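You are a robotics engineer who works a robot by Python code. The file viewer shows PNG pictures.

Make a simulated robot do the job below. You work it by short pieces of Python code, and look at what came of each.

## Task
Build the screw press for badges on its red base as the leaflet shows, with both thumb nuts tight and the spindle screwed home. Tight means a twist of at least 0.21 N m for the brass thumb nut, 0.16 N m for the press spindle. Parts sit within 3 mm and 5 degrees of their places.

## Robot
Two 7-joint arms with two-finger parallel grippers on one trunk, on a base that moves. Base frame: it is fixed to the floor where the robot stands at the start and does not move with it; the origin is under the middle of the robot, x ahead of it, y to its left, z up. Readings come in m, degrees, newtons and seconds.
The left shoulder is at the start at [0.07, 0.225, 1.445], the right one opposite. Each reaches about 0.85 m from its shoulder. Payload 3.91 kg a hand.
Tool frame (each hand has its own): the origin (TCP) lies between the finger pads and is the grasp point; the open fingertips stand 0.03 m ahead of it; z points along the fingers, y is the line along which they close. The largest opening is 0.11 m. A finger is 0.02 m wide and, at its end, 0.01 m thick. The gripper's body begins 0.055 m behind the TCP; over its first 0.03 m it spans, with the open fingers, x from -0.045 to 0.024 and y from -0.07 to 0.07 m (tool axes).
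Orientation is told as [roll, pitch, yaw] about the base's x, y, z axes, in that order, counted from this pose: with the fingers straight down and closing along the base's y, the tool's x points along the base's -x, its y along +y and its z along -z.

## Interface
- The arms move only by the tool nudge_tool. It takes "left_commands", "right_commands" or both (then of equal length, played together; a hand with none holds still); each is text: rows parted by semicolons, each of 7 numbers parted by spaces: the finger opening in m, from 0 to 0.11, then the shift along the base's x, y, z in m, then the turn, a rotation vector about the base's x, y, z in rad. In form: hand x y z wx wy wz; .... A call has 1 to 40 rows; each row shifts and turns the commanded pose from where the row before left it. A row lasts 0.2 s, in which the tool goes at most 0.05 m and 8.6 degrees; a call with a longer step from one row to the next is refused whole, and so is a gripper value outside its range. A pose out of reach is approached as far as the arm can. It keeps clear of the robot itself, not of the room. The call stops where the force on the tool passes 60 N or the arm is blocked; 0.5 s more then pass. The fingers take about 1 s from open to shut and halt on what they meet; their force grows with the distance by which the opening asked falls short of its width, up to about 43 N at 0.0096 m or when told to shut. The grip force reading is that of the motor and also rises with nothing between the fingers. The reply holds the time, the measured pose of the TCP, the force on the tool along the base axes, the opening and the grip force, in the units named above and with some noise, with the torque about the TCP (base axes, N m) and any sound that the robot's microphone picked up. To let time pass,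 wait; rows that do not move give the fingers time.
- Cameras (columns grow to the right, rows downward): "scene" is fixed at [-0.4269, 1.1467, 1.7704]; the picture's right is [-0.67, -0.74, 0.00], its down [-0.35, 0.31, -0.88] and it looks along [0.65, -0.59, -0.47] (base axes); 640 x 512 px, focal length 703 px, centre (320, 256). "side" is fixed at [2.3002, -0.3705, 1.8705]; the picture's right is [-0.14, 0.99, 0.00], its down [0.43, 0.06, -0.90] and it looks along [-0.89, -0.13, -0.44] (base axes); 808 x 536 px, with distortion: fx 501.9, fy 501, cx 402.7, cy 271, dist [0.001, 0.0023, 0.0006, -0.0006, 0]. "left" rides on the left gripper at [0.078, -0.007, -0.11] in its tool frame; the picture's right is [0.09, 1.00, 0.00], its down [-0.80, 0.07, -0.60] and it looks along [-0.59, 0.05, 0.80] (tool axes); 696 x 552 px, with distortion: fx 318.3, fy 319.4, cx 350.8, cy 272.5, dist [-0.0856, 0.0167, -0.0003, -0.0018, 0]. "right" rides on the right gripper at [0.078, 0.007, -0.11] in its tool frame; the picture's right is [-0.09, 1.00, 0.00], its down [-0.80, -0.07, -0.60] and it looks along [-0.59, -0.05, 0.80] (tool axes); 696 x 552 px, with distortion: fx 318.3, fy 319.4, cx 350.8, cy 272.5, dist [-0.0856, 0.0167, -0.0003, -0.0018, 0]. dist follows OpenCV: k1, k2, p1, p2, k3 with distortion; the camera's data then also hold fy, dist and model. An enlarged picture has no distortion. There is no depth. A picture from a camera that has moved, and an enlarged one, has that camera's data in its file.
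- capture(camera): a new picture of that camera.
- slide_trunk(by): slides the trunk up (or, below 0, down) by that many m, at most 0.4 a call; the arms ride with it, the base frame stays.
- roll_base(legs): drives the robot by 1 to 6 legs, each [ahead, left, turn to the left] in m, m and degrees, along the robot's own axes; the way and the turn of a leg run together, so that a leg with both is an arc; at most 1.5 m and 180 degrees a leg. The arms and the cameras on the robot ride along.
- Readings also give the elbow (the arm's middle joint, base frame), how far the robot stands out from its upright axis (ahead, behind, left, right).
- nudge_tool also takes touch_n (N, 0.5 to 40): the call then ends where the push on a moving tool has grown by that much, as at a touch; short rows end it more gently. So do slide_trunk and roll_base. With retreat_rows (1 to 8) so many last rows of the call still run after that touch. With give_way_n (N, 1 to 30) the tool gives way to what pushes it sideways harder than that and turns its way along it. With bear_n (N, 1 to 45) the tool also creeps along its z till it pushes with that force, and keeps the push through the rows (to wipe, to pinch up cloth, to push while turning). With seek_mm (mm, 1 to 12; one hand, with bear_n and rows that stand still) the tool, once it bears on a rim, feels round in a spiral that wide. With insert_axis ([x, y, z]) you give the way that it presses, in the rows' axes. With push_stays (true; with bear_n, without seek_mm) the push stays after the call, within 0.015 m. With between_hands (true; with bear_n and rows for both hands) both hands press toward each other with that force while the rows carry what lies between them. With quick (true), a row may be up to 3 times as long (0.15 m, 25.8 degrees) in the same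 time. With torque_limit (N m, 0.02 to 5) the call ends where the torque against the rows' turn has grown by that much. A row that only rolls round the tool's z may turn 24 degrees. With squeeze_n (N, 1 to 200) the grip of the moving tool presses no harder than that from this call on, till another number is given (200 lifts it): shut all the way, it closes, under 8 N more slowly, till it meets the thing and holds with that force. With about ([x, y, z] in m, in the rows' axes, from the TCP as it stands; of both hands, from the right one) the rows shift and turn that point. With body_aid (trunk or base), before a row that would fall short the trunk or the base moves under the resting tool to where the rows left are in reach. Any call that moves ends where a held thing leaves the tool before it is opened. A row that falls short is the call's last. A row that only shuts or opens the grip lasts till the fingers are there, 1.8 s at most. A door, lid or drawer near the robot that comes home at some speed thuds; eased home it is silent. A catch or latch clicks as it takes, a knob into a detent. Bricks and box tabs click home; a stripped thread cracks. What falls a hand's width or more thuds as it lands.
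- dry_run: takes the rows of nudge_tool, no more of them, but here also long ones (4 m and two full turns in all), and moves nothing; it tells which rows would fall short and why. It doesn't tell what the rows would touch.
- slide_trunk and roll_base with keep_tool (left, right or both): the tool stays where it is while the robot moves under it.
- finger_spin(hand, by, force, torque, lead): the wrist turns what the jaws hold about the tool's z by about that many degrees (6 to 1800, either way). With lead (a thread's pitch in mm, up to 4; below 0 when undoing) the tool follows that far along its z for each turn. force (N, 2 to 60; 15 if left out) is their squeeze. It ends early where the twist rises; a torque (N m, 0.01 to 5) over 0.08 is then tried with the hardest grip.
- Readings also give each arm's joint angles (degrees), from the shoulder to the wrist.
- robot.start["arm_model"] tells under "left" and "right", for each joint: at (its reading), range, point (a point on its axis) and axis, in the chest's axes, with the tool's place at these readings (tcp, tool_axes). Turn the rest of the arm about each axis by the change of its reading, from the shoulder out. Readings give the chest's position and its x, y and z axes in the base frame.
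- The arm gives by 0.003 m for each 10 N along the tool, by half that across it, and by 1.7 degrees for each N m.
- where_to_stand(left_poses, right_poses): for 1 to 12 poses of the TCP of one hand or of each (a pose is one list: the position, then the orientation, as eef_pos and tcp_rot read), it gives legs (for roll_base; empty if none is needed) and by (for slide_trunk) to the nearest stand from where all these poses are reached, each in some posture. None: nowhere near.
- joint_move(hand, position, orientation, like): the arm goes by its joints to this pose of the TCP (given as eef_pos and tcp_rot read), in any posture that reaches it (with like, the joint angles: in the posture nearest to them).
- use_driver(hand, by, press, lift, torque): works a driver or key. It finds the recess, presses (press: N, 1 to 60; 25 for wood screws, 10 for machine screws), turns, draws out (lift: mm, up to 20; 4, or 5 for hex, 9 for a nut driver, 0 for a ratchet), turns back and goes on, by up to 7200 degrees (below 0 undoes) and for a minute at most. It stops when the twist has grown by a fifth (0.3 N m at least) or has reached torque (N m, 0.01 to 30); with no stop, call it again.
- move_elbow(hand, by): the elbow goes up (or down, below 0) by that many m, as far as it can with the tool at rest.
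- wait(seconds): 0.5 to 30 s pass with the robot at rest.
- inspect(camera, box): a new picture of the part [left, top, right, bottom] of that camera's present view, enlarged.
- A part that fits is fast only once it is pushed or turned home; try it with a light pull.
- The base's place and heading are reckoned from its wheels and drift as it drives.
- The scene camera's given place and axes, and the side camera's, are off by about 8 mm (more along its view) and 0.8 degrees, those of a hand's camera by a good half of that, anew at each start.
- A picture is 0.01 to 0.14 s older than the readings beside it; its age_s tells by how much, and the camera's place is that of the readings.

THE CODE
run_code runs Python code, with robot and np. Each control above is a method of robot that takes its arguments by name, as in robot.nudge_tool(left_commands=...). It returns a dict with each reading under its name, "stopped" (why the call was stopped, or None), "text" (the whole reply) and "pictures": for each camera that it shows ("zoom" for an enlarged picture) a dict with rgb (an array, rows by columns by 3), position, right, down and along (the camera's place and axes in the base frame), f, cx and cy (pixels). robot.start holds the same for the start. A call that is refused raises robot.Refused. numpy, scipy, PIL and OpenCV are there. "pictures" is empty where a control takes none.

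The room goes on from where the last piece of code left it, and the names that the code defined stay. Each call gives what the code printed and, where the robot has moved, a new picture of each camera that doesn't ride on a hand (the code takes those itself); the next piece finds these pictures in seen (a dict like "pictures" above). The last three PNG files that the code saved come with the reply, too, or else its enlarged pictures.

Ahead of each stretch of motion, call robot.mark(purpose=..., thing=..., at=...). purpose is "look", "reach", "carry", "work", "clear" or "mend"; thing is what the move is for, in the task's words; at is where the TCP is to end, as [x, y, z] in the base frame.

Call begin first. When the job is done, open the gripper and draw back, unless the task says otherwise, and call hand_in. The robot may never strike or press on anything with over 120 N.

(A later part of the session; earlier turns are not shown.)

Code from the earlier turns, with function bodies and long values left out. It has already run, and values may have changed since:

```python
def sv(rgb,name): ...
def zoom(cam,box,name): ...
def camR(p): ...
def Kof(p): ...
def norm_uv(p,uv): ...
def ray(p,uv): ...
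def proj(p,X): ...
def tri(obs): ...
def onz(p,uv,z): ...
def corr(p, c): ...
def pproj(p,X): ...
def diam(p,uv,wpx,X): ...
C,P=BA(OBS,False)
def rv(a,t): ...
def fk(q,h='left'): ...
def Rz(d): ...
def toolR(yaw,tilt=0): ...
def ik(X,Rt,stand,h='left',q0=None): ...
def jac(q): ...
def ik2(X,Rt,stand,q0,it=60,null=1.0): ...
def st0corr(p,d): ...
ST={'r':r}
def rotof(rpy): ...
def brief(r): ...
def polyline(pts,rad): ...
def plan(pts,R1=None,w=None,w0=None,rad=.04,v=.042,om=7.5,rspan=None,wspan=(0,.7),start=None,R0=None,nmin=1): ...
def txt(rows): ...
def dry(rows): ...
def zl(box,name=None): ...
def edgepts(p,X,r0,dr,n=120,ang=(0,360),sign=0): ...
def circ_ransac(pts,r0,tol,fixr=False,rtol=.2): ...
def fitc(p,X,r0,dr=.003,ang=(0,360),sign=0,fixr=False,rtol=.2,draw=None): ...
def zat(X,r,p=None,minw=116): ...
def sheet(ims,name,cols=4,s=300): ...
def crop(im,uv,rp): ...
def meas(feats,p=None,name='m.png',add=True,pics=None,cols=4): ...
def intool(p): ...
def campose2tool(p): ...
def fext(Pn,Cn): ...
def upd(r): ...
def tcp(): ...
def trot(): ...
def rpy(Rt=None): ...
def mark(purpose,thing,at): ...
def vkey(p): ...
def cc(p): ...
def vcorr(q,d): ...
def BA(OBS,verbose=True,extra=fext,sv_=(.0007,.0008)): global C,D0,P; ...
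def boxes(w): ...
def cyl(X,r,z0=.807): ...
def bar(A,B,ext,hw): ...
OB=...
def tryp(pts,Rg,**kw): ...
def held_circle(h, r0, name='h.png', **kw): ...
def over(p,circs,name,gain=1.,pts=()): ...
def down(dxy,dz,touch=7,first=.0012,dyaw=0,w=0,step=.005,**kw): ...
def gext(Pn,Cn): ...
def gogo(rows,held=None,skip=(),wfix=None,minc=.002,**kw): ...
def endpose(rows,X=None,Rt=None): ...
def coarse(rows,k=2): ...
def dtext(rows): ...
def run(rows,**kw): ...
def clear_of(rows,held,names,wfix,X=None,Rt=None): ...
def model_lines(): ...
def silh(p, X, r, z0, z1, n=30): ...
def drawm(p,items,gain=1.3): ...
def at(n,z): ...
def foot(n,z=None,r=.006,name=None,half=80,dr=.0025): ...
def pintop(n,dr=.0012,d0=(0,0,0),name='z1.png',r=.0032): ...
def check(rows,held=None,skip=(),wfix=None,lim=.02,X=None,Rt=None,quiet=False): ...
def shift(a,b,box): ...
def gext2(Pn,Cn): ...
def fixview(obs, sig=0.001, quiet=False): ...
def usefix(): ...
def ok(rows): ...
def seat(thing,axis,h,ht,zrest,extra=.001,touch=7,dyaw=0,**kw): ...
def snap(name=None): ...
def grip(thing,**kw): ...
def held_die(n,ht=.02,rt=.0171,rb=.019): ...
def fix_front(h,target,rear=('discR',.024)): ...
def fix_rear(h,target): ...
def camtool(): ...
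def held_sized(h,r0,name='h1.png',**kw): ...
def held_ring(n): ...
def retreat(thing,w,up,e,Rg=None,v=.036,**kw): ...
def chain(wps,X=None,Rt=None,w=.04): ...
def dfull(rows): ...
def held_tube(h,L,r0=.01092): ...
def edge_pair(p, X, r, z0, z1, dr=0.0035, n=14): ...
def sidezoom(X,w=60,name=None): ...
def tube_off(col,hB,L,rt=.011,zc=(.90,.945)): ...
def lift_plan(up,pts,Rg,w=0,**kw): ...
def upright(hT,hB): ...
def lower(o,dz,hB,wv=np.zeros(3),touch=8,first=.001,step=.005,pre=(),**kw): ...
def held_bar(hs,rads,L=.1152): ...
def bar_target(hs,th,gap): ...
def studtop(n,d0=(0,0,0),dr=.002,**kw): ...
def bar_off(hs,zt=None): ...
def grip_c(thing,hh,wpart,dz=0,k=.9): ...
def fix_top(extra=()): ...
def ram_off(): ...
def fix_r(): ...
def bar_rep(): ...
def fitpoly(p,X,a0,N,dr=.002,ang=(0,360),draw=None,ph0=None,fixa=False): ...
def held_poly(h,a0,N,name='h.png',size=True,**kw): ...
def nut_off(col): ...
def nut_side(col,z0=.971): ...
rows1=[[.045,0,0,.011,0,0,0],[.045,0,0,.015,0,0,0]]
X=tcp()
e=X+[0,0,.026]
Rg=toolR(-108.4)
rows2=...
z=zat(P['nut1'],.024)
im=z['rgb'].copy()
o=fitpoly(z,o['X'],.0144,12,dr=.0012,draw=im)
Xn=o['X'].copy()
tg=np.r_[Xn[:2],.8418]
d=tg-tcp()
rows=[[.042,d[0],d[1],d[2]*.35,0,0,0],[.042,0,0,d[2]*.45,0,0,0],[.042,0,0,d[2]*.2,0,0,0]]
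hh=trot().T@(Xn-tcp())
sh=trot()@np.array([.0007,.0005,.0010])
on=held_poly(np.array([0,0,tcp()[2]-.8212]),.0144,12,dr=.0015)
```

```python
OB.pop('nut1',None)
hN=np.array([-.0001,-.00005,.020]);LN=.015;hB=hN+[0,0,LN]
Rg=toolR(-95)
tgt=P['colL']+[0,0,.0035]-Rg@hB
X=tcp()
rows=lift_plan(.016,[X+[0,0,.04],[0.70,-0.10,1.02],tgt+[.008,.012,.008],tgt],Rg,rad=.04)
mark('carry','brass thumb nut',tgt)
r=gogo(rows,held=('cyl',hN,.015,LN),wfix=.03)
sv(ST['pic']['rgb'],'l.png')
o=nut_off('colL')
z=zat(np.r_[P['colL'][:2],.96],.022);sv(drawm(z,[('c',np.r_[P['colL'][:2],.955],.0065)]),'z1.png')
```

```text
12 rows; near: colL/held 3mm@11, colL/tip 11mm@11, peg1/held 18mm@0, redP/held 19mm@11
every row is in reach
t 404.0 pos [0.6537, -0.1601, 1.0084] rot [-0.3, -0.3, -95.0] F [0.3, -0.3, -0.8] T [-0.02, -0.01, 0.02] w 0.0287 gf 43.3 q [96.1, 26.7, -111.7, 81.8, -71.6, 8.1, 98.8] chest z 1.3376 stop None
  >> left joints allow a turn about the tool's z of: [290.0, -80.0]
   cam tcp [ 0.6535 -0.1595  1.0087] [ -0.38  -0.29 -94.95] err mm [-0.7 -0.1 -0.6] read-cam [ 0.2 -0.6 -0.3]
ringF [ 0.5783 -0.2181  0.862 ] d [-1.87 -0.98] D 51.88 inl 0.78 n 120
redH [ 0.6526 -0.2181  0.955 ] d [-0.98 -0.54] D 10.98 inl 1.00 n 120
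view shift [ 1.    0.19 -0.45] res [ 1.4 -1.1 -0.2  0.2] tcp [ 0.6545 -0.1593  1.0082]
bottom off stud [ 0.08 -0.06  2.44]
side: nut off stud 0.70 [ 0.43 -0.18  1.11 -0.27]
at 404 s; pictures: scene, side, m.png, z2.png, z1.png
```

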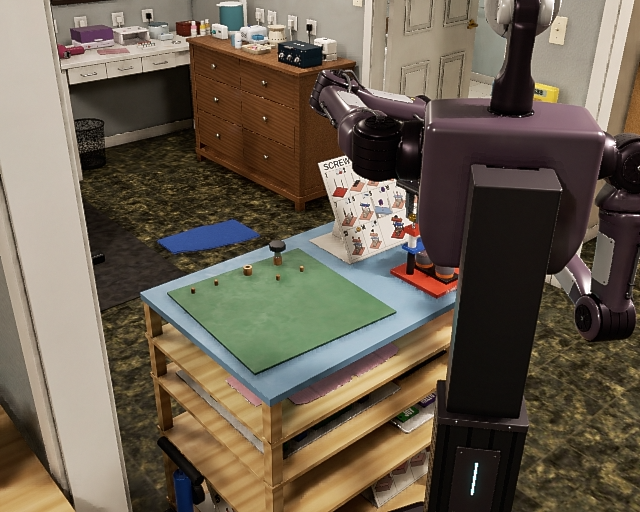

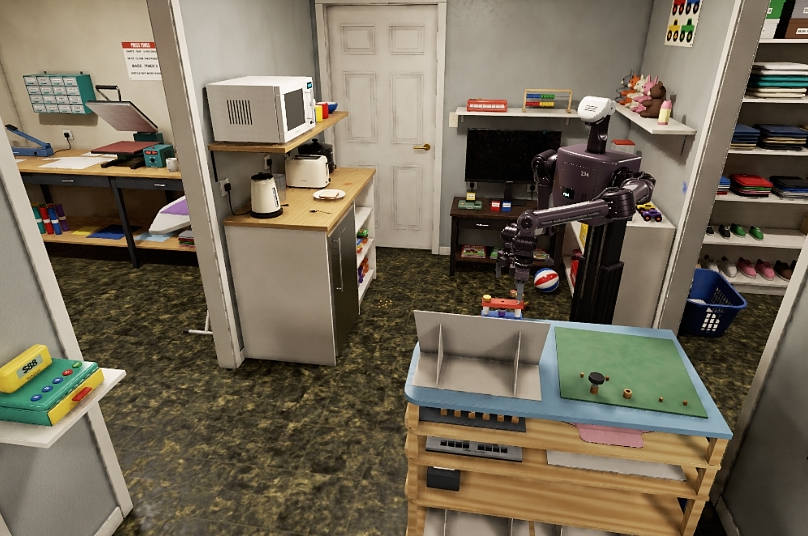

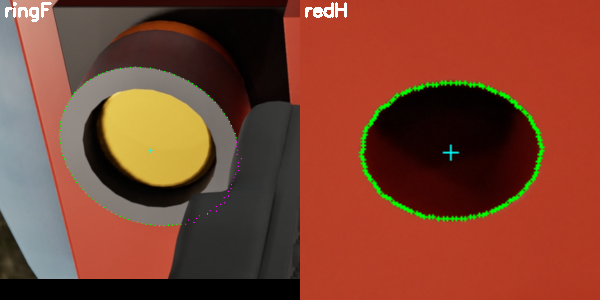

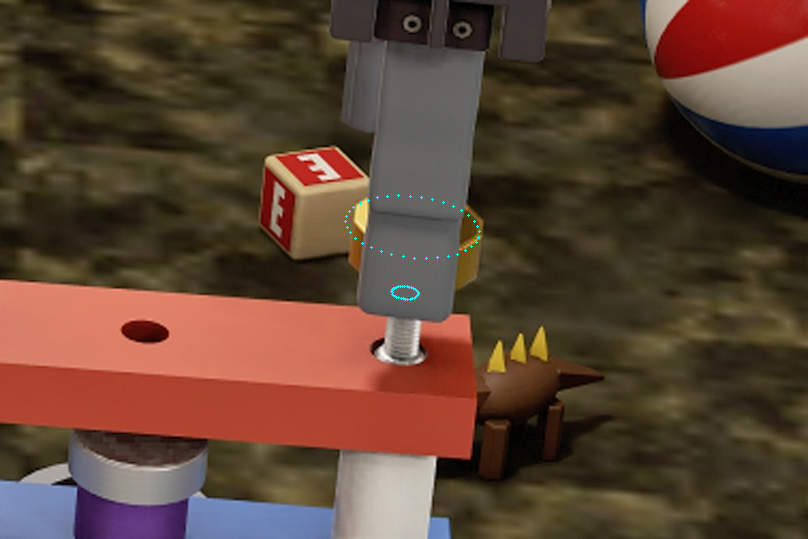

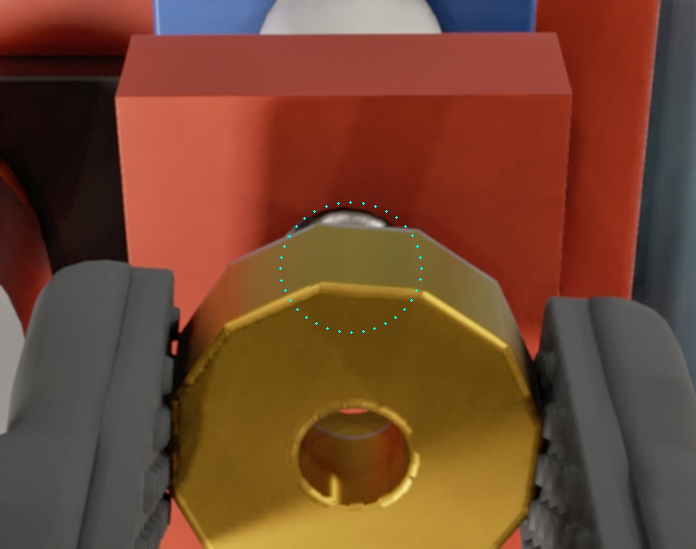

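```python
mark('carry','brass thumb nut',tcp()-[0,0,.0135])
r=run([[0,0,-.0005,-.001,0,0,0]]+[[0,0,0,-.0015,0,0,0]]*11,touch_n=4)
o=nut_off('colL')
on=held_poly(hN,.0144,12,dr=.0015)
```

```text
t 406.9 pos [0.653, -0.1595, 0.9943] rot [-0.3, -0.2, -95.0] F [-1.7, -0.4, -0.4] T [0.03, 0.02, -0.02] w 0.0287 gf 42.9 q [94.4, 26.1, -112.1, 80.5, -70.3, 7.2, 98.4] chest z 1.3376 stop stopped in row 12 (left hand): the force on the tool changed by as much as was asked; the commanded pose now lies on the row's line, as far along as the tool got
  >> left joints allow a turn about the tool's z of: [290.0, -80.0] | stopped in row 12 (left hand): the force on the tool changed by as much as was asked; the commanded pose now lies on the row's line, as far along as the tool got
   cam tcp [ 0.6541 -0.1606  0.9944] [ -0.27  -0.19 -94.99] err mm [-0.3 -0.8  3.7] read-cam [-1.1  1.1 -0.1]
ringF [ 0.5794 -0.2188  0.862 ] d [-0.8  -1.66] D 51.93 inl 0.80 n 120
redH [ 0.6537 -0.2192  0.955 ] d [ 0.13 -1.59] D 11.02 inl 1.00 n 120
view shift [-0.11  0.68 -1.  ] res [ 1.2 -0.8 -0.3  0.1] tcp [ 0.654  -0.1599  0.9934]
bottom off stud [ -0.3   -0.62 -12.32]
side: nut off stud 0.42 [ 0.16  1.08  1.18 -0.2 ]
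in tool [-0.12 -0.02 20.  ] AF 28.86 inl 0.63 dyaw -0.4 by size [ 0.03 -0.03 19.74]
at 407 s; pictures: scene, side, m.png, z2.png, h.png
```

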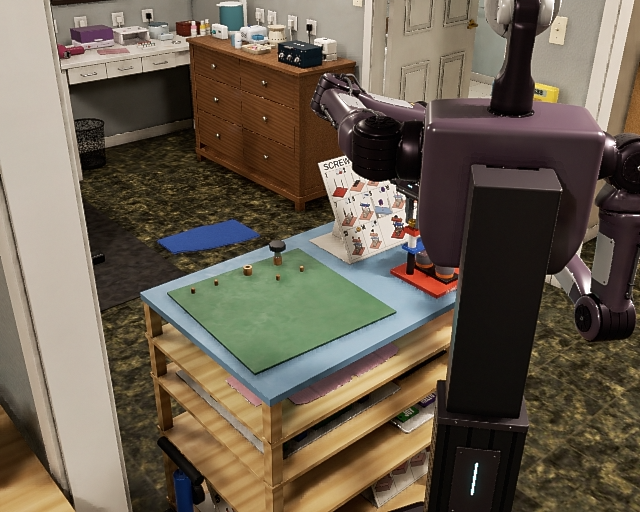

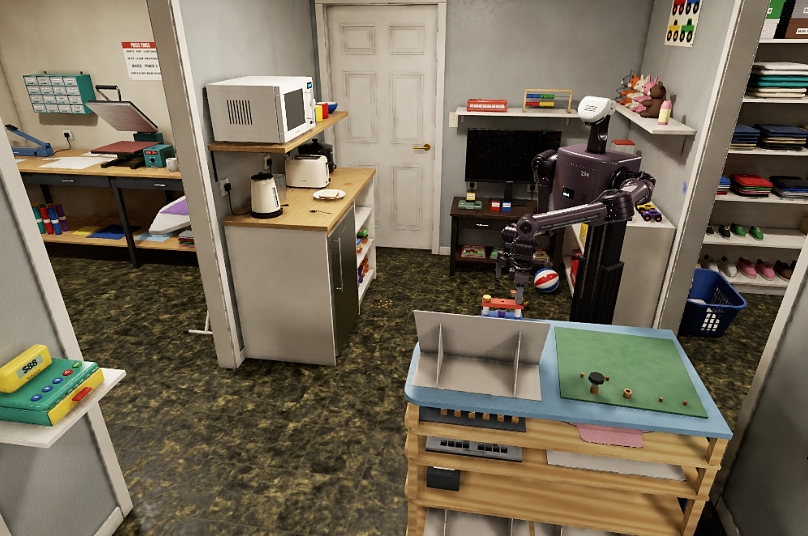

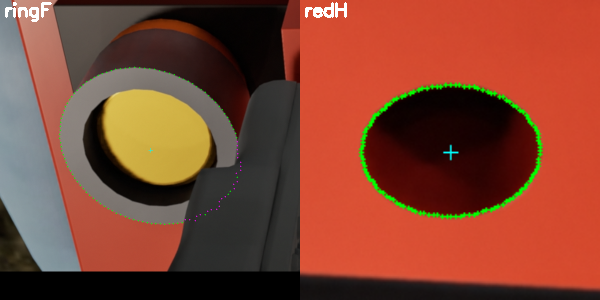

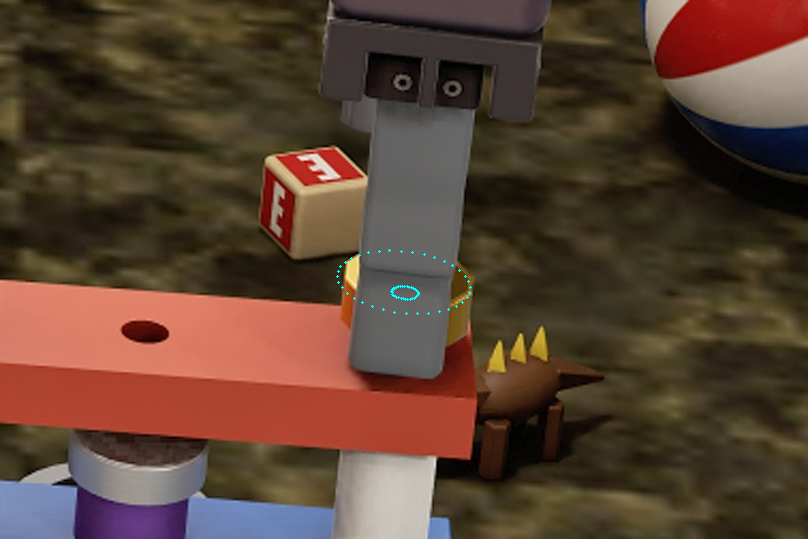

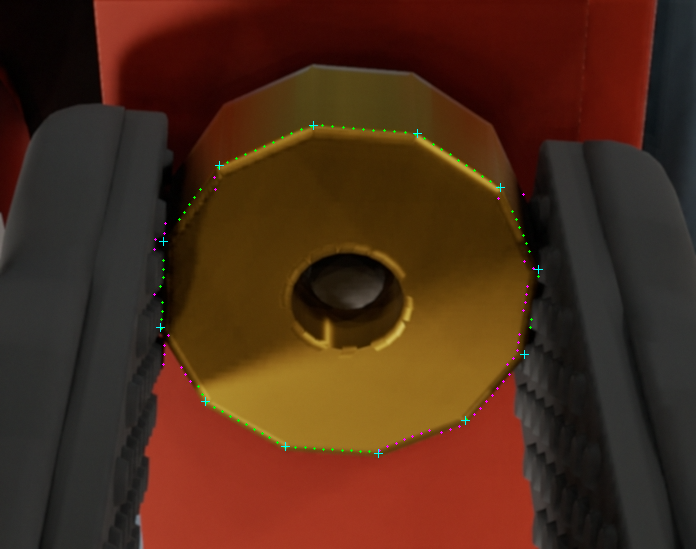

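```python
mark('work','brass thumb nut',tcp()-[0,0,.0046])
r=upd(robot.finger_spin(hand='left',by=1800,force=15,torque=0.30,lead=1.25))
brief(r)
snap('l.png');print(tcp(),rpy())
s=sidezoom(np.r_[P['colL'][:2],.975],50,'z2.png')
```

```text
t 470.4 pos [0.6521, -0.159, 0.9895] rot [-0.5, 0.6, -5.7] F [-1.2, 0.3, 0.0] T [0.01, -0.01, 0.0] w 0.0452 gf 0.0 q [94.3, 26.3, -112.8, 80.7, -69.4, 7.5, -172.4] chest z 1.3376 stop None
  >> fingers rolled: 1170.0 | strokes: 7
[ 0.6543 -0.1588  0.9913] [-0.4104  0.5359 -5.7323]
at 470 s; pictures: scene, side, l.png, z2.png
```

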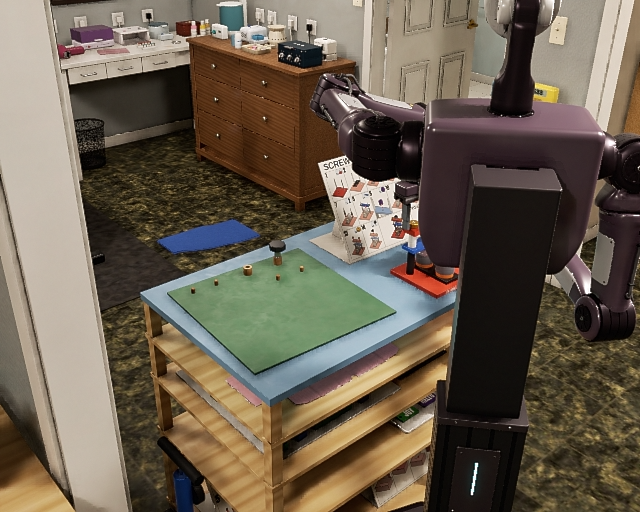

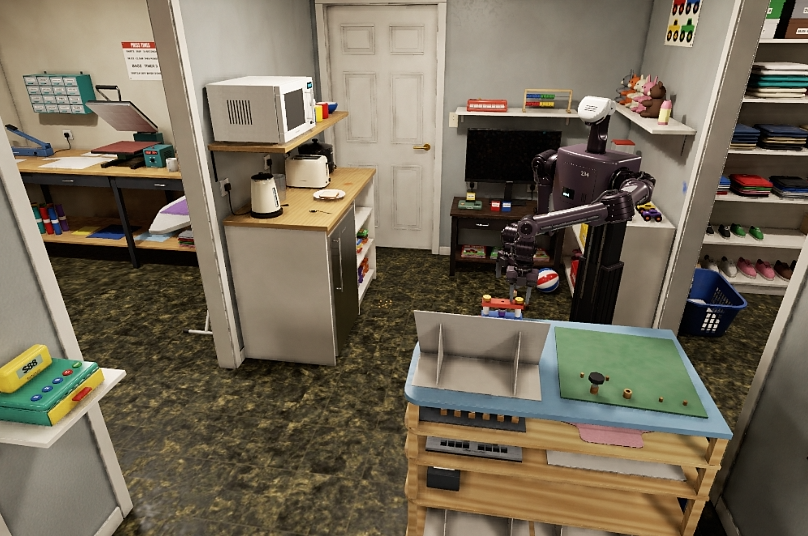

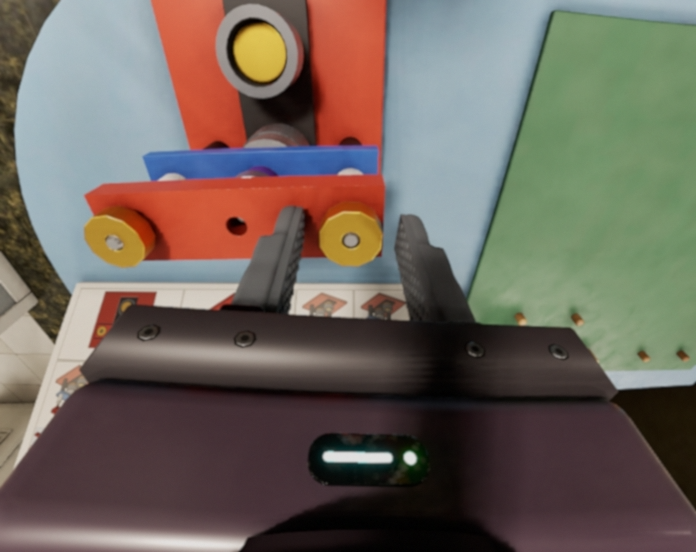

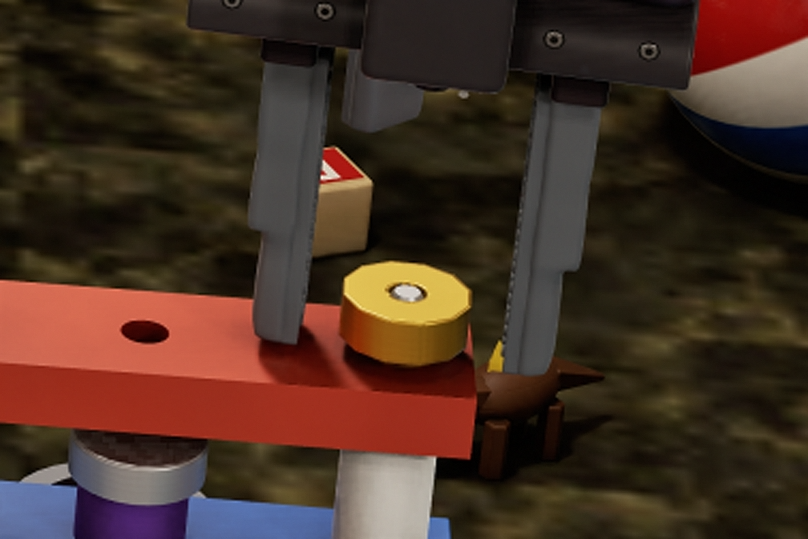

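```python
o=nut_side('colL',.971)
mark('work','brass thumb nut',tcp()-[0,0,.0013])
r=upd(robot.finger_spin(hand='left',by=900,force=15,torque=0.30,lead=1.25))
brief(r)
snap('l.png');print(tcp(),rpy())
s=sidezoom(np.r_[P['colL'][:2],.975],50,'z2.png')
```

```text
nut [0.12 0.34 0.24] AF 28.52 ph 27.2 inl 0.58 stud [-0.74  0.56  0.  ] => nut top over stud top -0.23
t 543.4 pos [0.6549, -0.1602, 0.9879] rot [0.2, 0.0, 124.6] F [-0.3, 0.5, 0.2] T [-0.01, 0.0, 0.0] w 0.0449 gf 0.1 q [79.2, 28.1, -88.4, 75.7, -83.9, -8.4, -49.8] chest z 1.3374 stop None
  >> fingers rolled: 589.0 | strokes: 8
[ 0.6547 -0.1605  0.989 ] [  0.2303   0.0593 124.7268]
at 543 s; pictures: scene, side, l.png, z2.png
```

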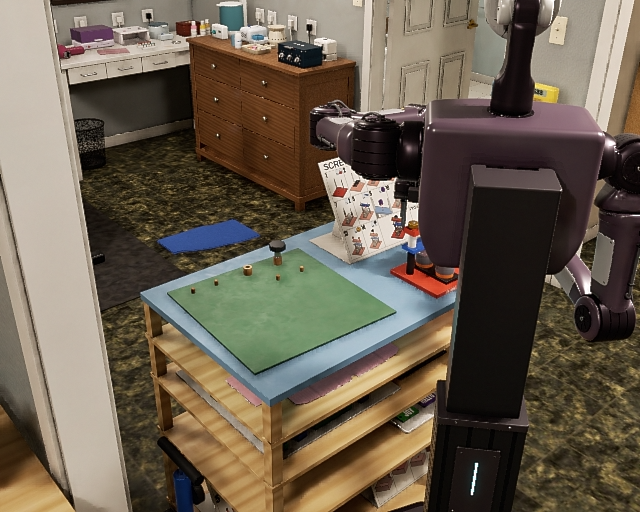

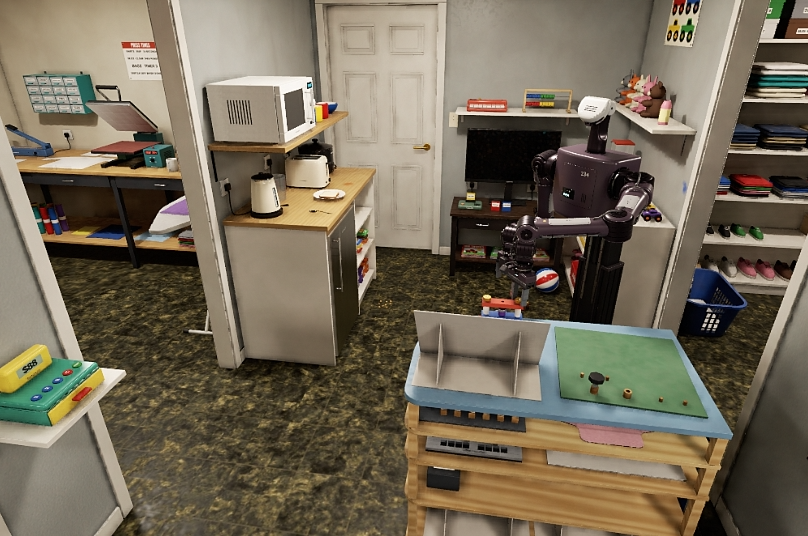

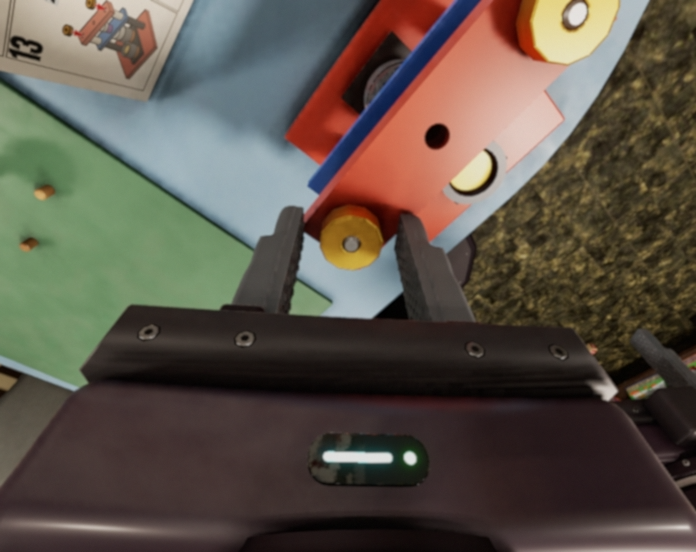

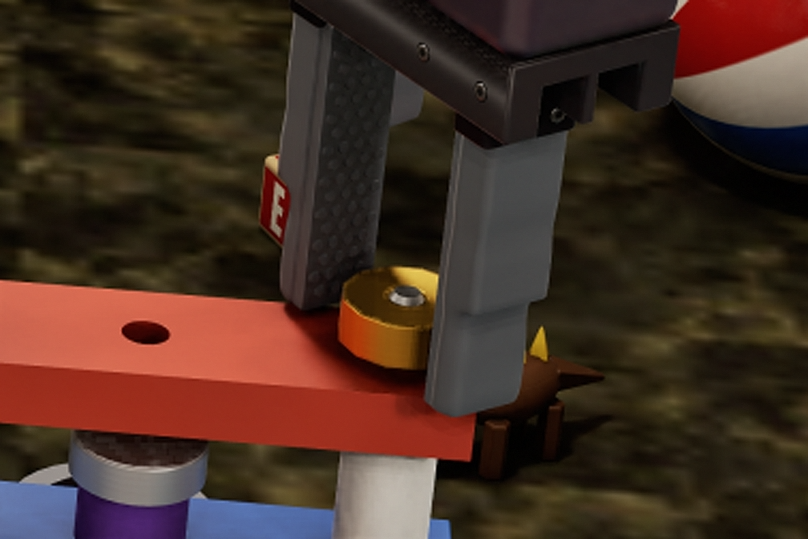

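```python
print(r['text'][-400:])
s=sidezoom(np.r_[P['bush'][:2],.95],56)
im=drawm(s,[('c',P['colL'],.003),('c',P['colR'],.003),('c',P['redH'],.0055),('c',np.r_[P['colL'][:2],.9694],.015),('c',np.r_[P['colR'][:2],.9694],.015)]);sv(im,'z2.png')
for n,rr in (('colL',.00295),('colR',.00295),('redH',.0055)):
    o_=fitc(s,P[n],rr,dr=.0025,fixr=True);print(n,np.round((o_['X']-P[n])*1000,2),'inl %.2f'%o_['inl'])
zc_=robot.inspect(camera='scene',box=[375,208,481,298])['pictures']['zoom'];zc_['cam']='scene';zc_['st0']=True
sv(drawm(zc_,[('p',[P['cNL'],P['baseFL'],P['colL']]),('c',P['ringF'],.026)]),'z3.png')
z=zat(P['colL'],.02);im=z['rgb'].copy();o2=fitpoly(z,np.r_[tcp()[:2],.9694],.0144,12,dr=.002,draw=im);print(o2)
st=fitc(z,np.r_[o2['X'][:2],.9708],.00295,dr=.001,draw=im,rtol=.1);print(st['X'],st['r']);sv(im,'z1.png')
```

```text
ht_joint angles: [-11.7, 1.9, -19.6, 115.6, -9.0, -104.1, 28.3]
right_elbow: [0.0347, -0.0209, 1.0404]
trunk travel left (down, up): [-0.833, 0.107]
robot x, y, heading: [0.1908, 0.1451, -48.6]
stands out: [0.643, 0.265, 0.418, 0.291]
chest position: [0.1906, 0.1459, 1.3374]
chest axes: [[0.6634, -0.7483, -0.0036], [0.7483, 0.6634, -0.0004], [0.0027, -0.0024, 1.0]]
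fingers rolled: 589.0
strokes: 8
colL [-0.83  0.56  0.  ] inl 0.67
colR [-1.29  0.11  0.  ] inl 0.72
redH [0.53 0.4  0.  ] inl 0.88
{'X': array([ 0.6535, -0.1592,  0.9694]), 'a': np.float64(0.01476732085754565), 'ph': np.float64(28.235007440529156), 'inl': np.float64(0.325)}
[ 0.6528 -0.1585  0.9708] 0.0029927839944893023
at 543 s; pictures: z2.png, z3.png, z1.png
```

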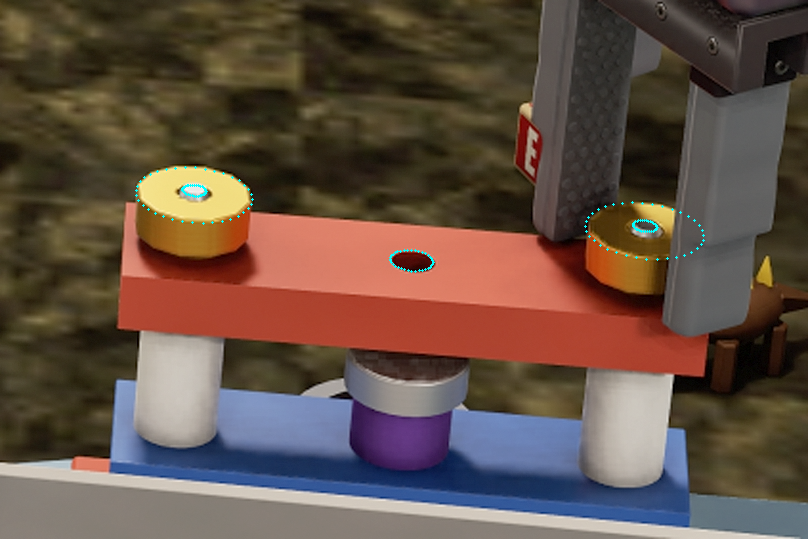

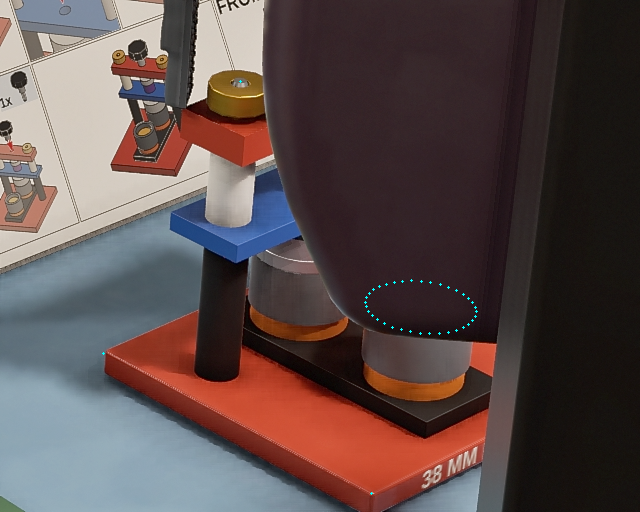

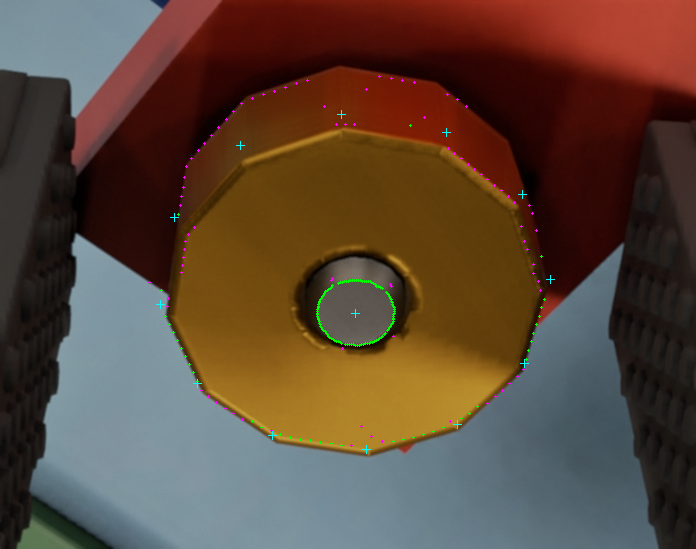

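```python
im=z['rgb'].copy();o2=fitpoly(z,np.r_[st['X'][:2],.9694],.0144,12,dr=.0012);o2=fitpoly(z,o2['X'],.0144,12,dr=.0008,draw=im);print(o2,rpy());sv(im,'z1.png')
hh=trot().T@(o2['X']-tcp());print(hh*1000)
on=held_poly(hh,.0144,12,dr=.0008)
print(np.round((st['X']-o2['X'])*1000,2), r['text'].split('\n')[:9])
```

```text
{'X': array([ 0.6529, -0.1586,  0.9694]), 'a': np.float64(0.014566392569555444), 'ph': np.float64(28.652018827632375), 'inl': np.float64(0.8)} [  0.2303   0.0593 124.7268]
[-2.649   0.3093 19.6433]
in tool [-2.65  0.3  19.64] AF 29.14 inl 0.78 dyaw -5.7 by size [-1.74  0.21 18.17]
[-0.08  0.11  1.4 ] ['time_s: 543.4', 'left_eef_pos: [0.6549, -0.1602, 0.9879]', 'left_tcp_rot: [0.2, 0.0, 124.6]', 'left_ft_force: [-0.3, 0.5, 0.2]', 'left_mean force: [-0.04, 0.36, 0.13]', 'left_ft_torque: [-0.01, 0.0, 0.0]', 'left_width: 0.0449', 'left_finger_force: 0.1', 'left_joint angles: [79.2, 28.1, -88.4, 75.7, -83.9, -8.4, -49.8]']
at 543 s; pictures: z1.png, h.png
```

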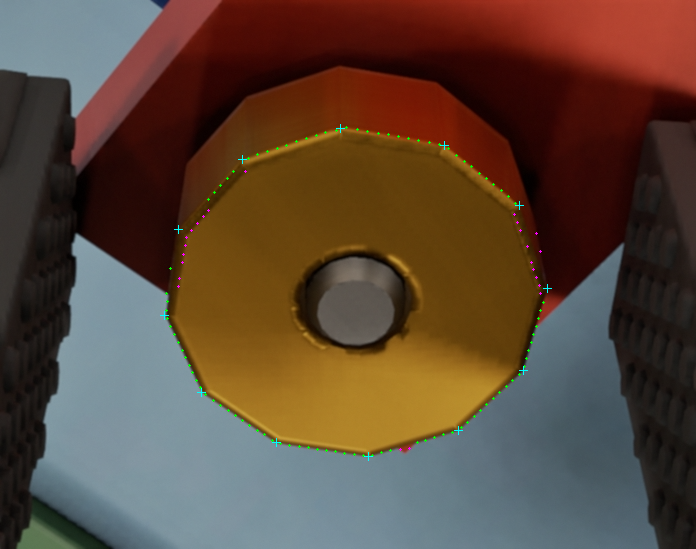

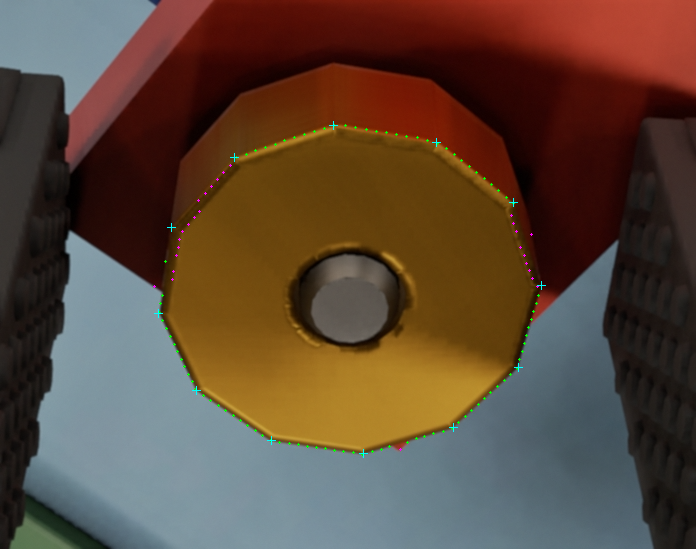

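```python
sh=trot()@np.array([-.0019,.0002,-.0014])
mark('work','brass thumb nut',tcp()+sh)
r=run([[.038,*sh,0,0,np.radians(-5.9)],[0,0,0,0,0,0,0]],squeeze_n=200)
on=held_poly(np.array([0,0,.0198]),.0144,12,dr=.0012)
print(r['text'].split('\n')[:9])
```

```text
t 544.3 pos [0.6524, -0.1569, 0.9899] rot [0.2, -0.1, 118.9] F [0.4, 1.8, 0.5] T [-0.06, 0.19, 0.12] w 0.0284 gf 42.9 q [81.7, 28.1, -92.6, 76.7, -81.8, -5.6, -54.4] chest z 1.3391 stop None
  >> left joints allow a turn about the tool's z of: [140.0, -220.0]
   cam tcp [ 0.6537 -0.1579  0.9891] [  0.15  -0.11 118.89] err mm [ 0.3  1.1 -1.4] read-cam [-1.3  1.   0.8]
in tool [-0.28 -0.09 19.8 ] AF 28.87 inl 0.60 dyaw 0.1 by size [-0.09 -0.11 19.49]
['time_s: 544.3', 'left_eef_pos: [0.6524, -0.1569, 0.9899]', 'left_tcp_rot: [0.2, -0.1, 118.9]', 'left_ft_force: [0.4, 1.8, 0.5]', 'left_ft_torque: [-0.06, 0.19, 0.12]', 'left_width: 0.0284', 'left_finger_force: 42.9', 'left_joint angles: [81.7, 28.1, -92.6, 76.7, -81.8, -5.6, -54.4]', 'left_elbow: [0.6763, 0.1236, 1.2946]']
at 544 s; pictures: scene, side, h.png
```

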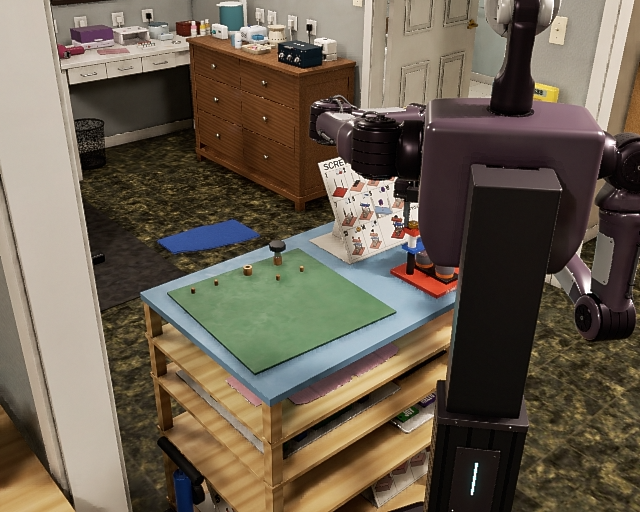

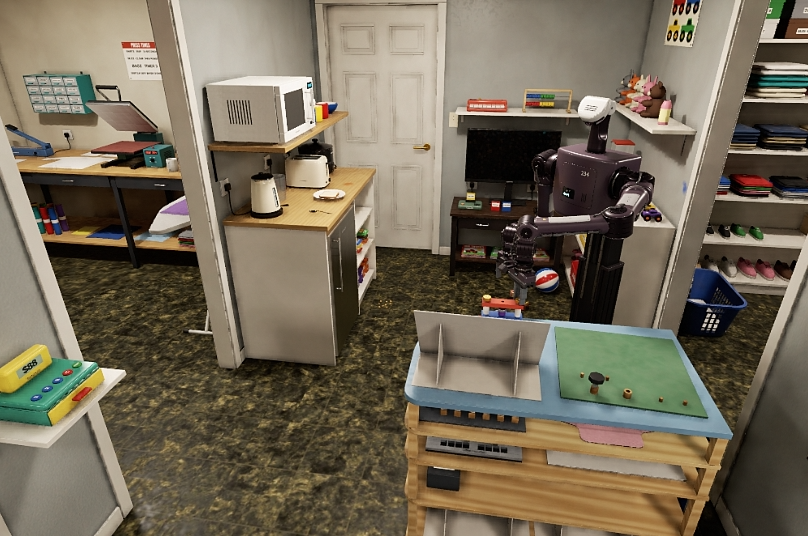

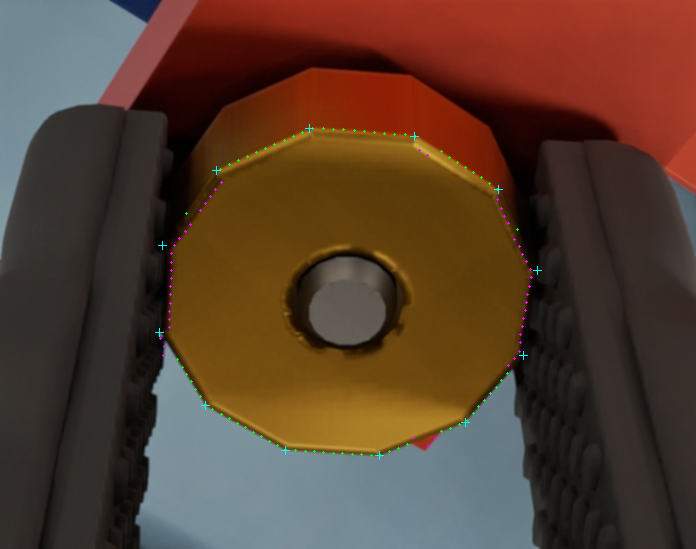

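```python
mark('work','brass thumb nut',tcp())
r=run([[0,0,0,0,0,0,np.radians(-.35)]]*30,torque_limit=.18)
on=held_poly(np.array([0,0,.0198]),.0144,12,dr=.0012)
print('nut phase',(rpy()[2]+on['dyaw']+90)%30)
print(r['text'].split('\n')[:9])
```

```text
t 554.9 pos [0.6523, -0.1566, 0.9897] rot [0.3, 0.0, 109.3] F [-1.9, -0.1, -0.4] T [0.16, -0.2, 0.14] w 0.0284 gf 43.6 q [93.6, 26.0, -112.5, 80.3, -69.6, 6.6, -57.3] chest z 1.3409 stop stopped in row 29 (left hand): the torque grew by the amount asked; the commanded pose is now the measured one
  >> left joints allow a turn about the tool's z of: [130.0, -230.0] | stopped in row 29 (left hand): the torque grew by the amount asked; the commanded pose is now the measured one
   cam tcp [ 0.6537 -0.1581  0.9889] [  0.14  -0.09 109.33] err mm [-0.  -0.1 -0.1] read-cam [-1.4  1.5  0.8]
in tool [-0.01 -0.04 19.8 ] AF 28.94 inl 0.62 dyaw 7.7 by size [ 0.36 -0.08 19.18]
nut phase 27.070774949265683
['time_s: 554.9', 'left_eef_pos: [0.6523, -0.1566, 0.9897]', 'left_tcp_rot: [0.3, 0.0, 109.3]', 'left_ft_force: [-1.9, -0.1, -0.4]', 'left_ft_torque: [0.16, -0.2, 0.14]', 'left_width: 0.0284', 'left_finger_force: 43.6', 'left_joint angles: [93.6, 26.0, -112.5, 80.3, -69.6, 6.6, -57.3]', 'left_elbow: [0.6731, 0.1138, 1.3481]']
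at 555 s; pictures: scene, side, h.png
```

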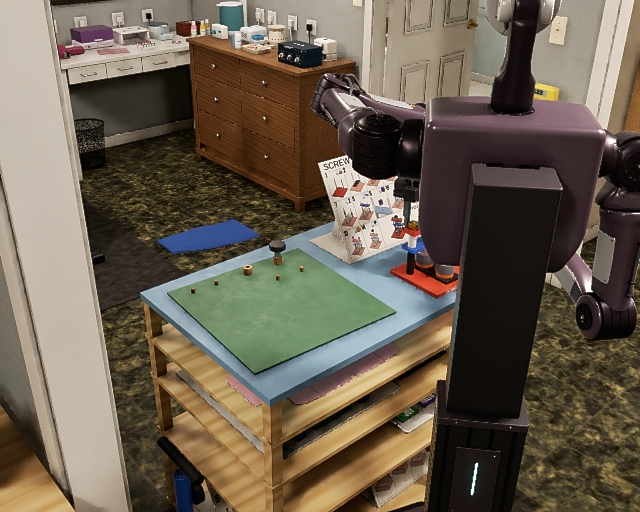

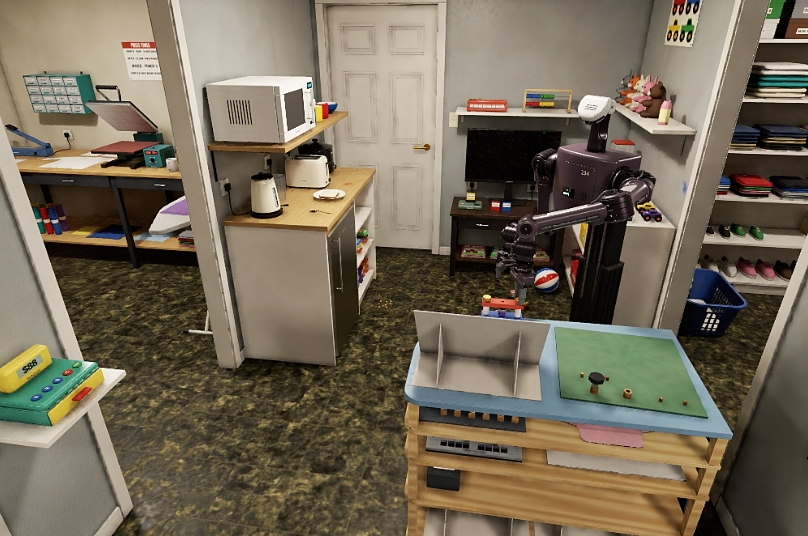

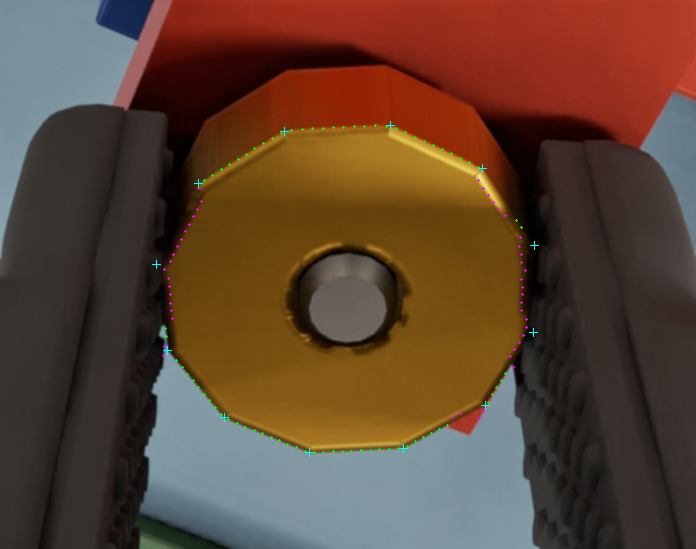

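```python
T=[];F=[]
for i in range(8):
    r_=robot.capture(camera='left');T.append(r_['left_ft_torque']);F.append(r_['left_ft_force'])
print(r_['time_s'],np.array(T)[:,2],np.mean(T,0),np.mean(F,0))
```

```text
Traceback (most recent call last):
  File "code167", line 4, in <module>
    r_=robot.capture(camera='left');T.append(r_['left_ft_torque']);F.append(r_['left_ft_force'])
                                             ~~^^^^^^^^^^^^^^^^^^
KeyError: 'left_ft_torque'
at 555 s; pictures: none, as the robot has not moved
```

```python
for i in range(2):
    r_=upd(robot.wait(seconds=.5));print(r_['time_s'],r_['left_ft_torque'],r_['left_ft_force'],r_['left_tcp_rot'],[l for l in r_['text'].split('\n') if 'mean' in l])
snap();on=held_poly(np.array([0,0,.0198]),.0144,12,dr=.0012)
```

```text
555.4 [-0.09, 0.27, 0.01] [-1.2, 0.3, 0.2] [0.3, 0.0, 109.3] ['left_mean force: [-1.5, 0.33, -0.04]', 'right_mean force: [0.12, -0.16, -0.21]']
555.9 [0.0, -0.11, -0.07] [-2.8, -1.3, 0.3] [0.3, 0.0, 109.3] ['left_mean force: [-0.93, 0.28, 0.16]', 'right_mean force: [0.21, -0.17, -0.09]']
in tool [-0.01 -0.05 19.8 ] AF 28.93 inl 0.62 dyaw 7.7 by size [ 0.33 -0.09 19.22]
at 556 s; pictures: scene, side, h.png
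```

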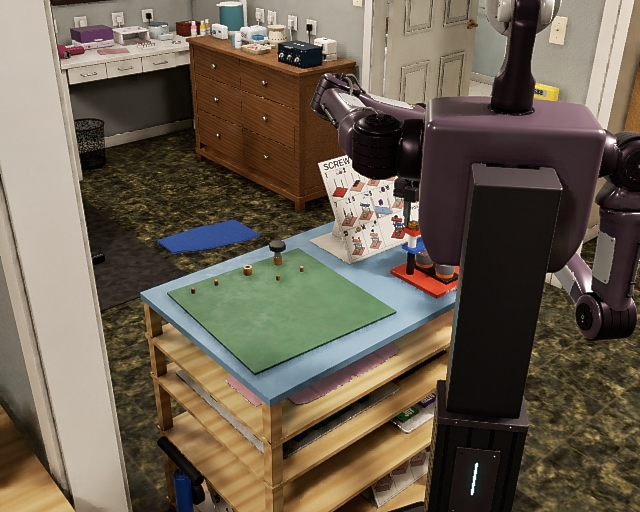

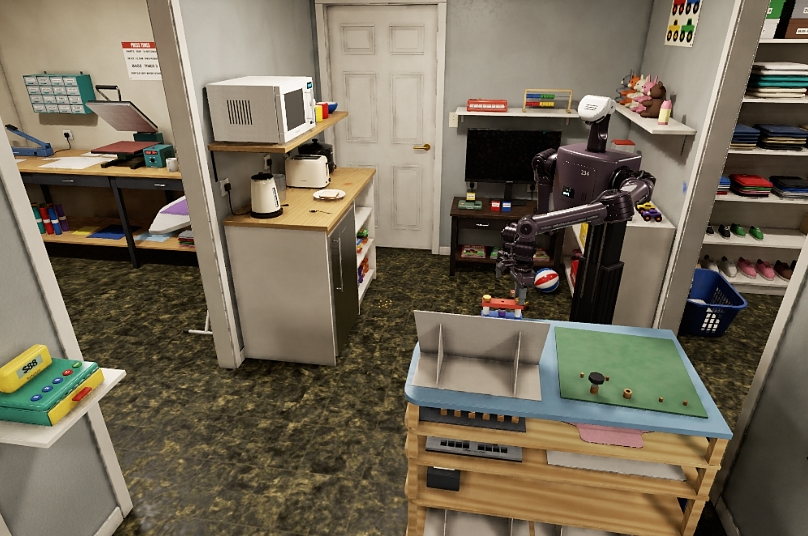

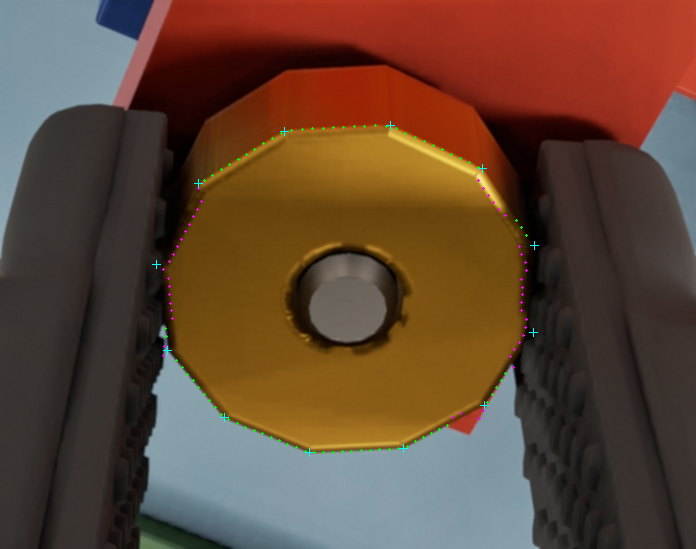

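```python
mark('work','brass thumb nut',tcp())
r=run([[0,0,0,0,0,0,np.radians(-.55)]]*24,torque_limit=.30)
on=held_poly(np.array([0,0,.0198]),.0144,12,dr=.0012)
print('nut phase',(rpy()[2]+on['dyaw']+90)%30)
```

```text
t 556.9 pos [0.6524, -0.1567, 0.9897] rot [0.3, -0.1, 108.9] F [-1.8, -0.2, -0.2] T [0.09, -0.3, -0.06] w 0.0284 gf 43.0 q [93.6, 25.8, -112.6, 80.1, -69.7, 6.8, -57.8] chest z 1.3409 stop stopped in row 3 (left hand): the torque grew by the amount asked; the commanded pose is now the measured one
  >> left joints allow a turn about the tool's z of: [130.0, -230.0] | stopped in row 3 (left hand): the torque grew by the amount asked; the commanded pose is now the measured one
   cam tcp [ 0.6543 -0.1582  0.9887] [  0.14  -0.22 108.91] err mm [ 0.7 -0.1 -0.2] read-cam [-1.9  1.5  1. ]
in tool [-0.09 -0.05 19.8 ] AF 28.92 inl 0.63 dyaw 8.1 by size [ 0.22 -0.08 19.28]
nut phase 26.965563878317084
at 557 s; pictures: scene, side, h.png
```

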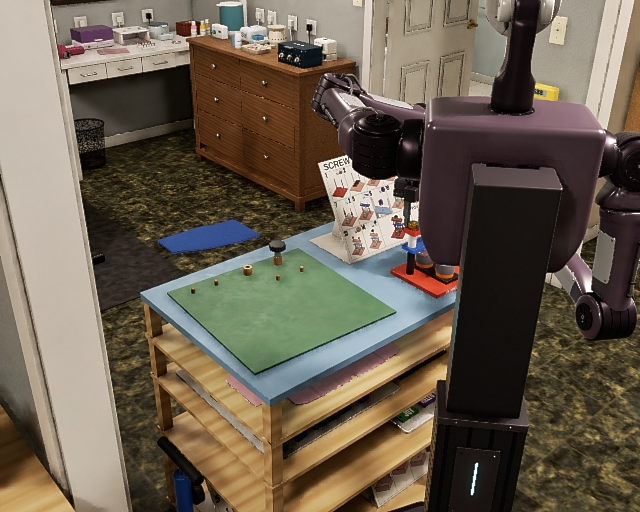

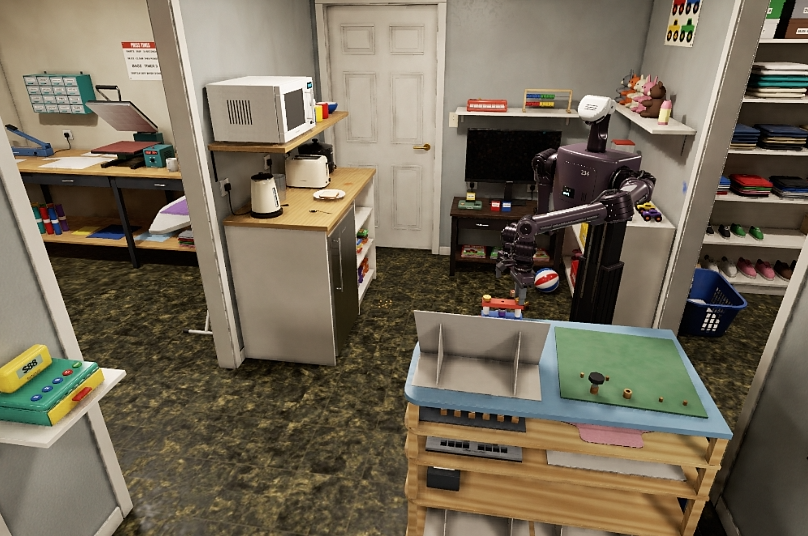

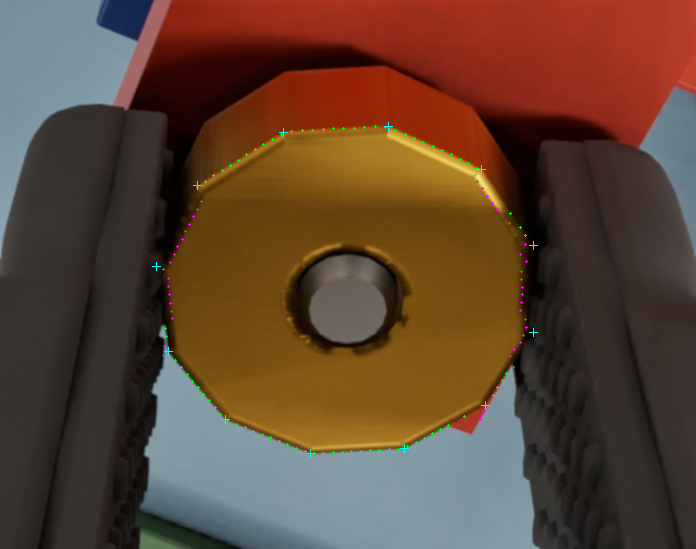

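```python
r=run([[0,0,0,0,0,0,np.radians(-.5)]]*2)
for i in range(3):
    r_=upd(robot.wait(seconds=.5));print(r_['time_s'],r_['left_ft_torque'],r_['left_ft_force'],r_['left_tcp_rot'],r_['left_joint angles'][6])
snap();on=held_poly(np.array([0,0,.0198]),.0144,12,dr=.0012)
print('nut phase',(rpy()[2]+on['dyaw']+90)%30,rpy())
```

```text
t 557.7 pos [0.6524, -0.1568, 0.9897] rot [0.1, -0.2, 108.5] F [-2.1, -0.2, 0.4] T [-0.05, 0.02, 0.35] w 0.0284 gf 43.1 q [93.6, 25.7, -112.7, 79.9, -69.8, 7.0, -58.3] chest z 1.3409 stop None
  >> left joints allow a turn about the tool's z of: [130.0, -240.0]
   cam tcp [ 0.6534 -0.1586  0.9895] [  0.23  -0.33 108.52] err mm [-0.9 -0.5  0.8] read-cam [-1.   1.8  0.2]
558.2 [0.03, 0.06, 0.28] [-1.6, -0.1, 0.9] [0.2, -0.4, 108.4] -58.4
558.7 [0.13, -0.19, 0.3] [-1.2, -0.4, 0.0] [0.1, -0.4, 108.3] -58.6
559.2 [-0.13, 0.21, 0.13] [-0.5, 1.3, -0.1] [0.1, -0.3, 108.1] -58.6
in tool [-0.16 -0.06 19.8 ] AF 28.88 inl 0.59 dyaw 8.7 by size [ 0.04 -0.08 19.45]
nut phase 26.857647377354567 [  0.1816  -0.2921 108.1487]
at 559 s; pictures: scene, side, h.png
```

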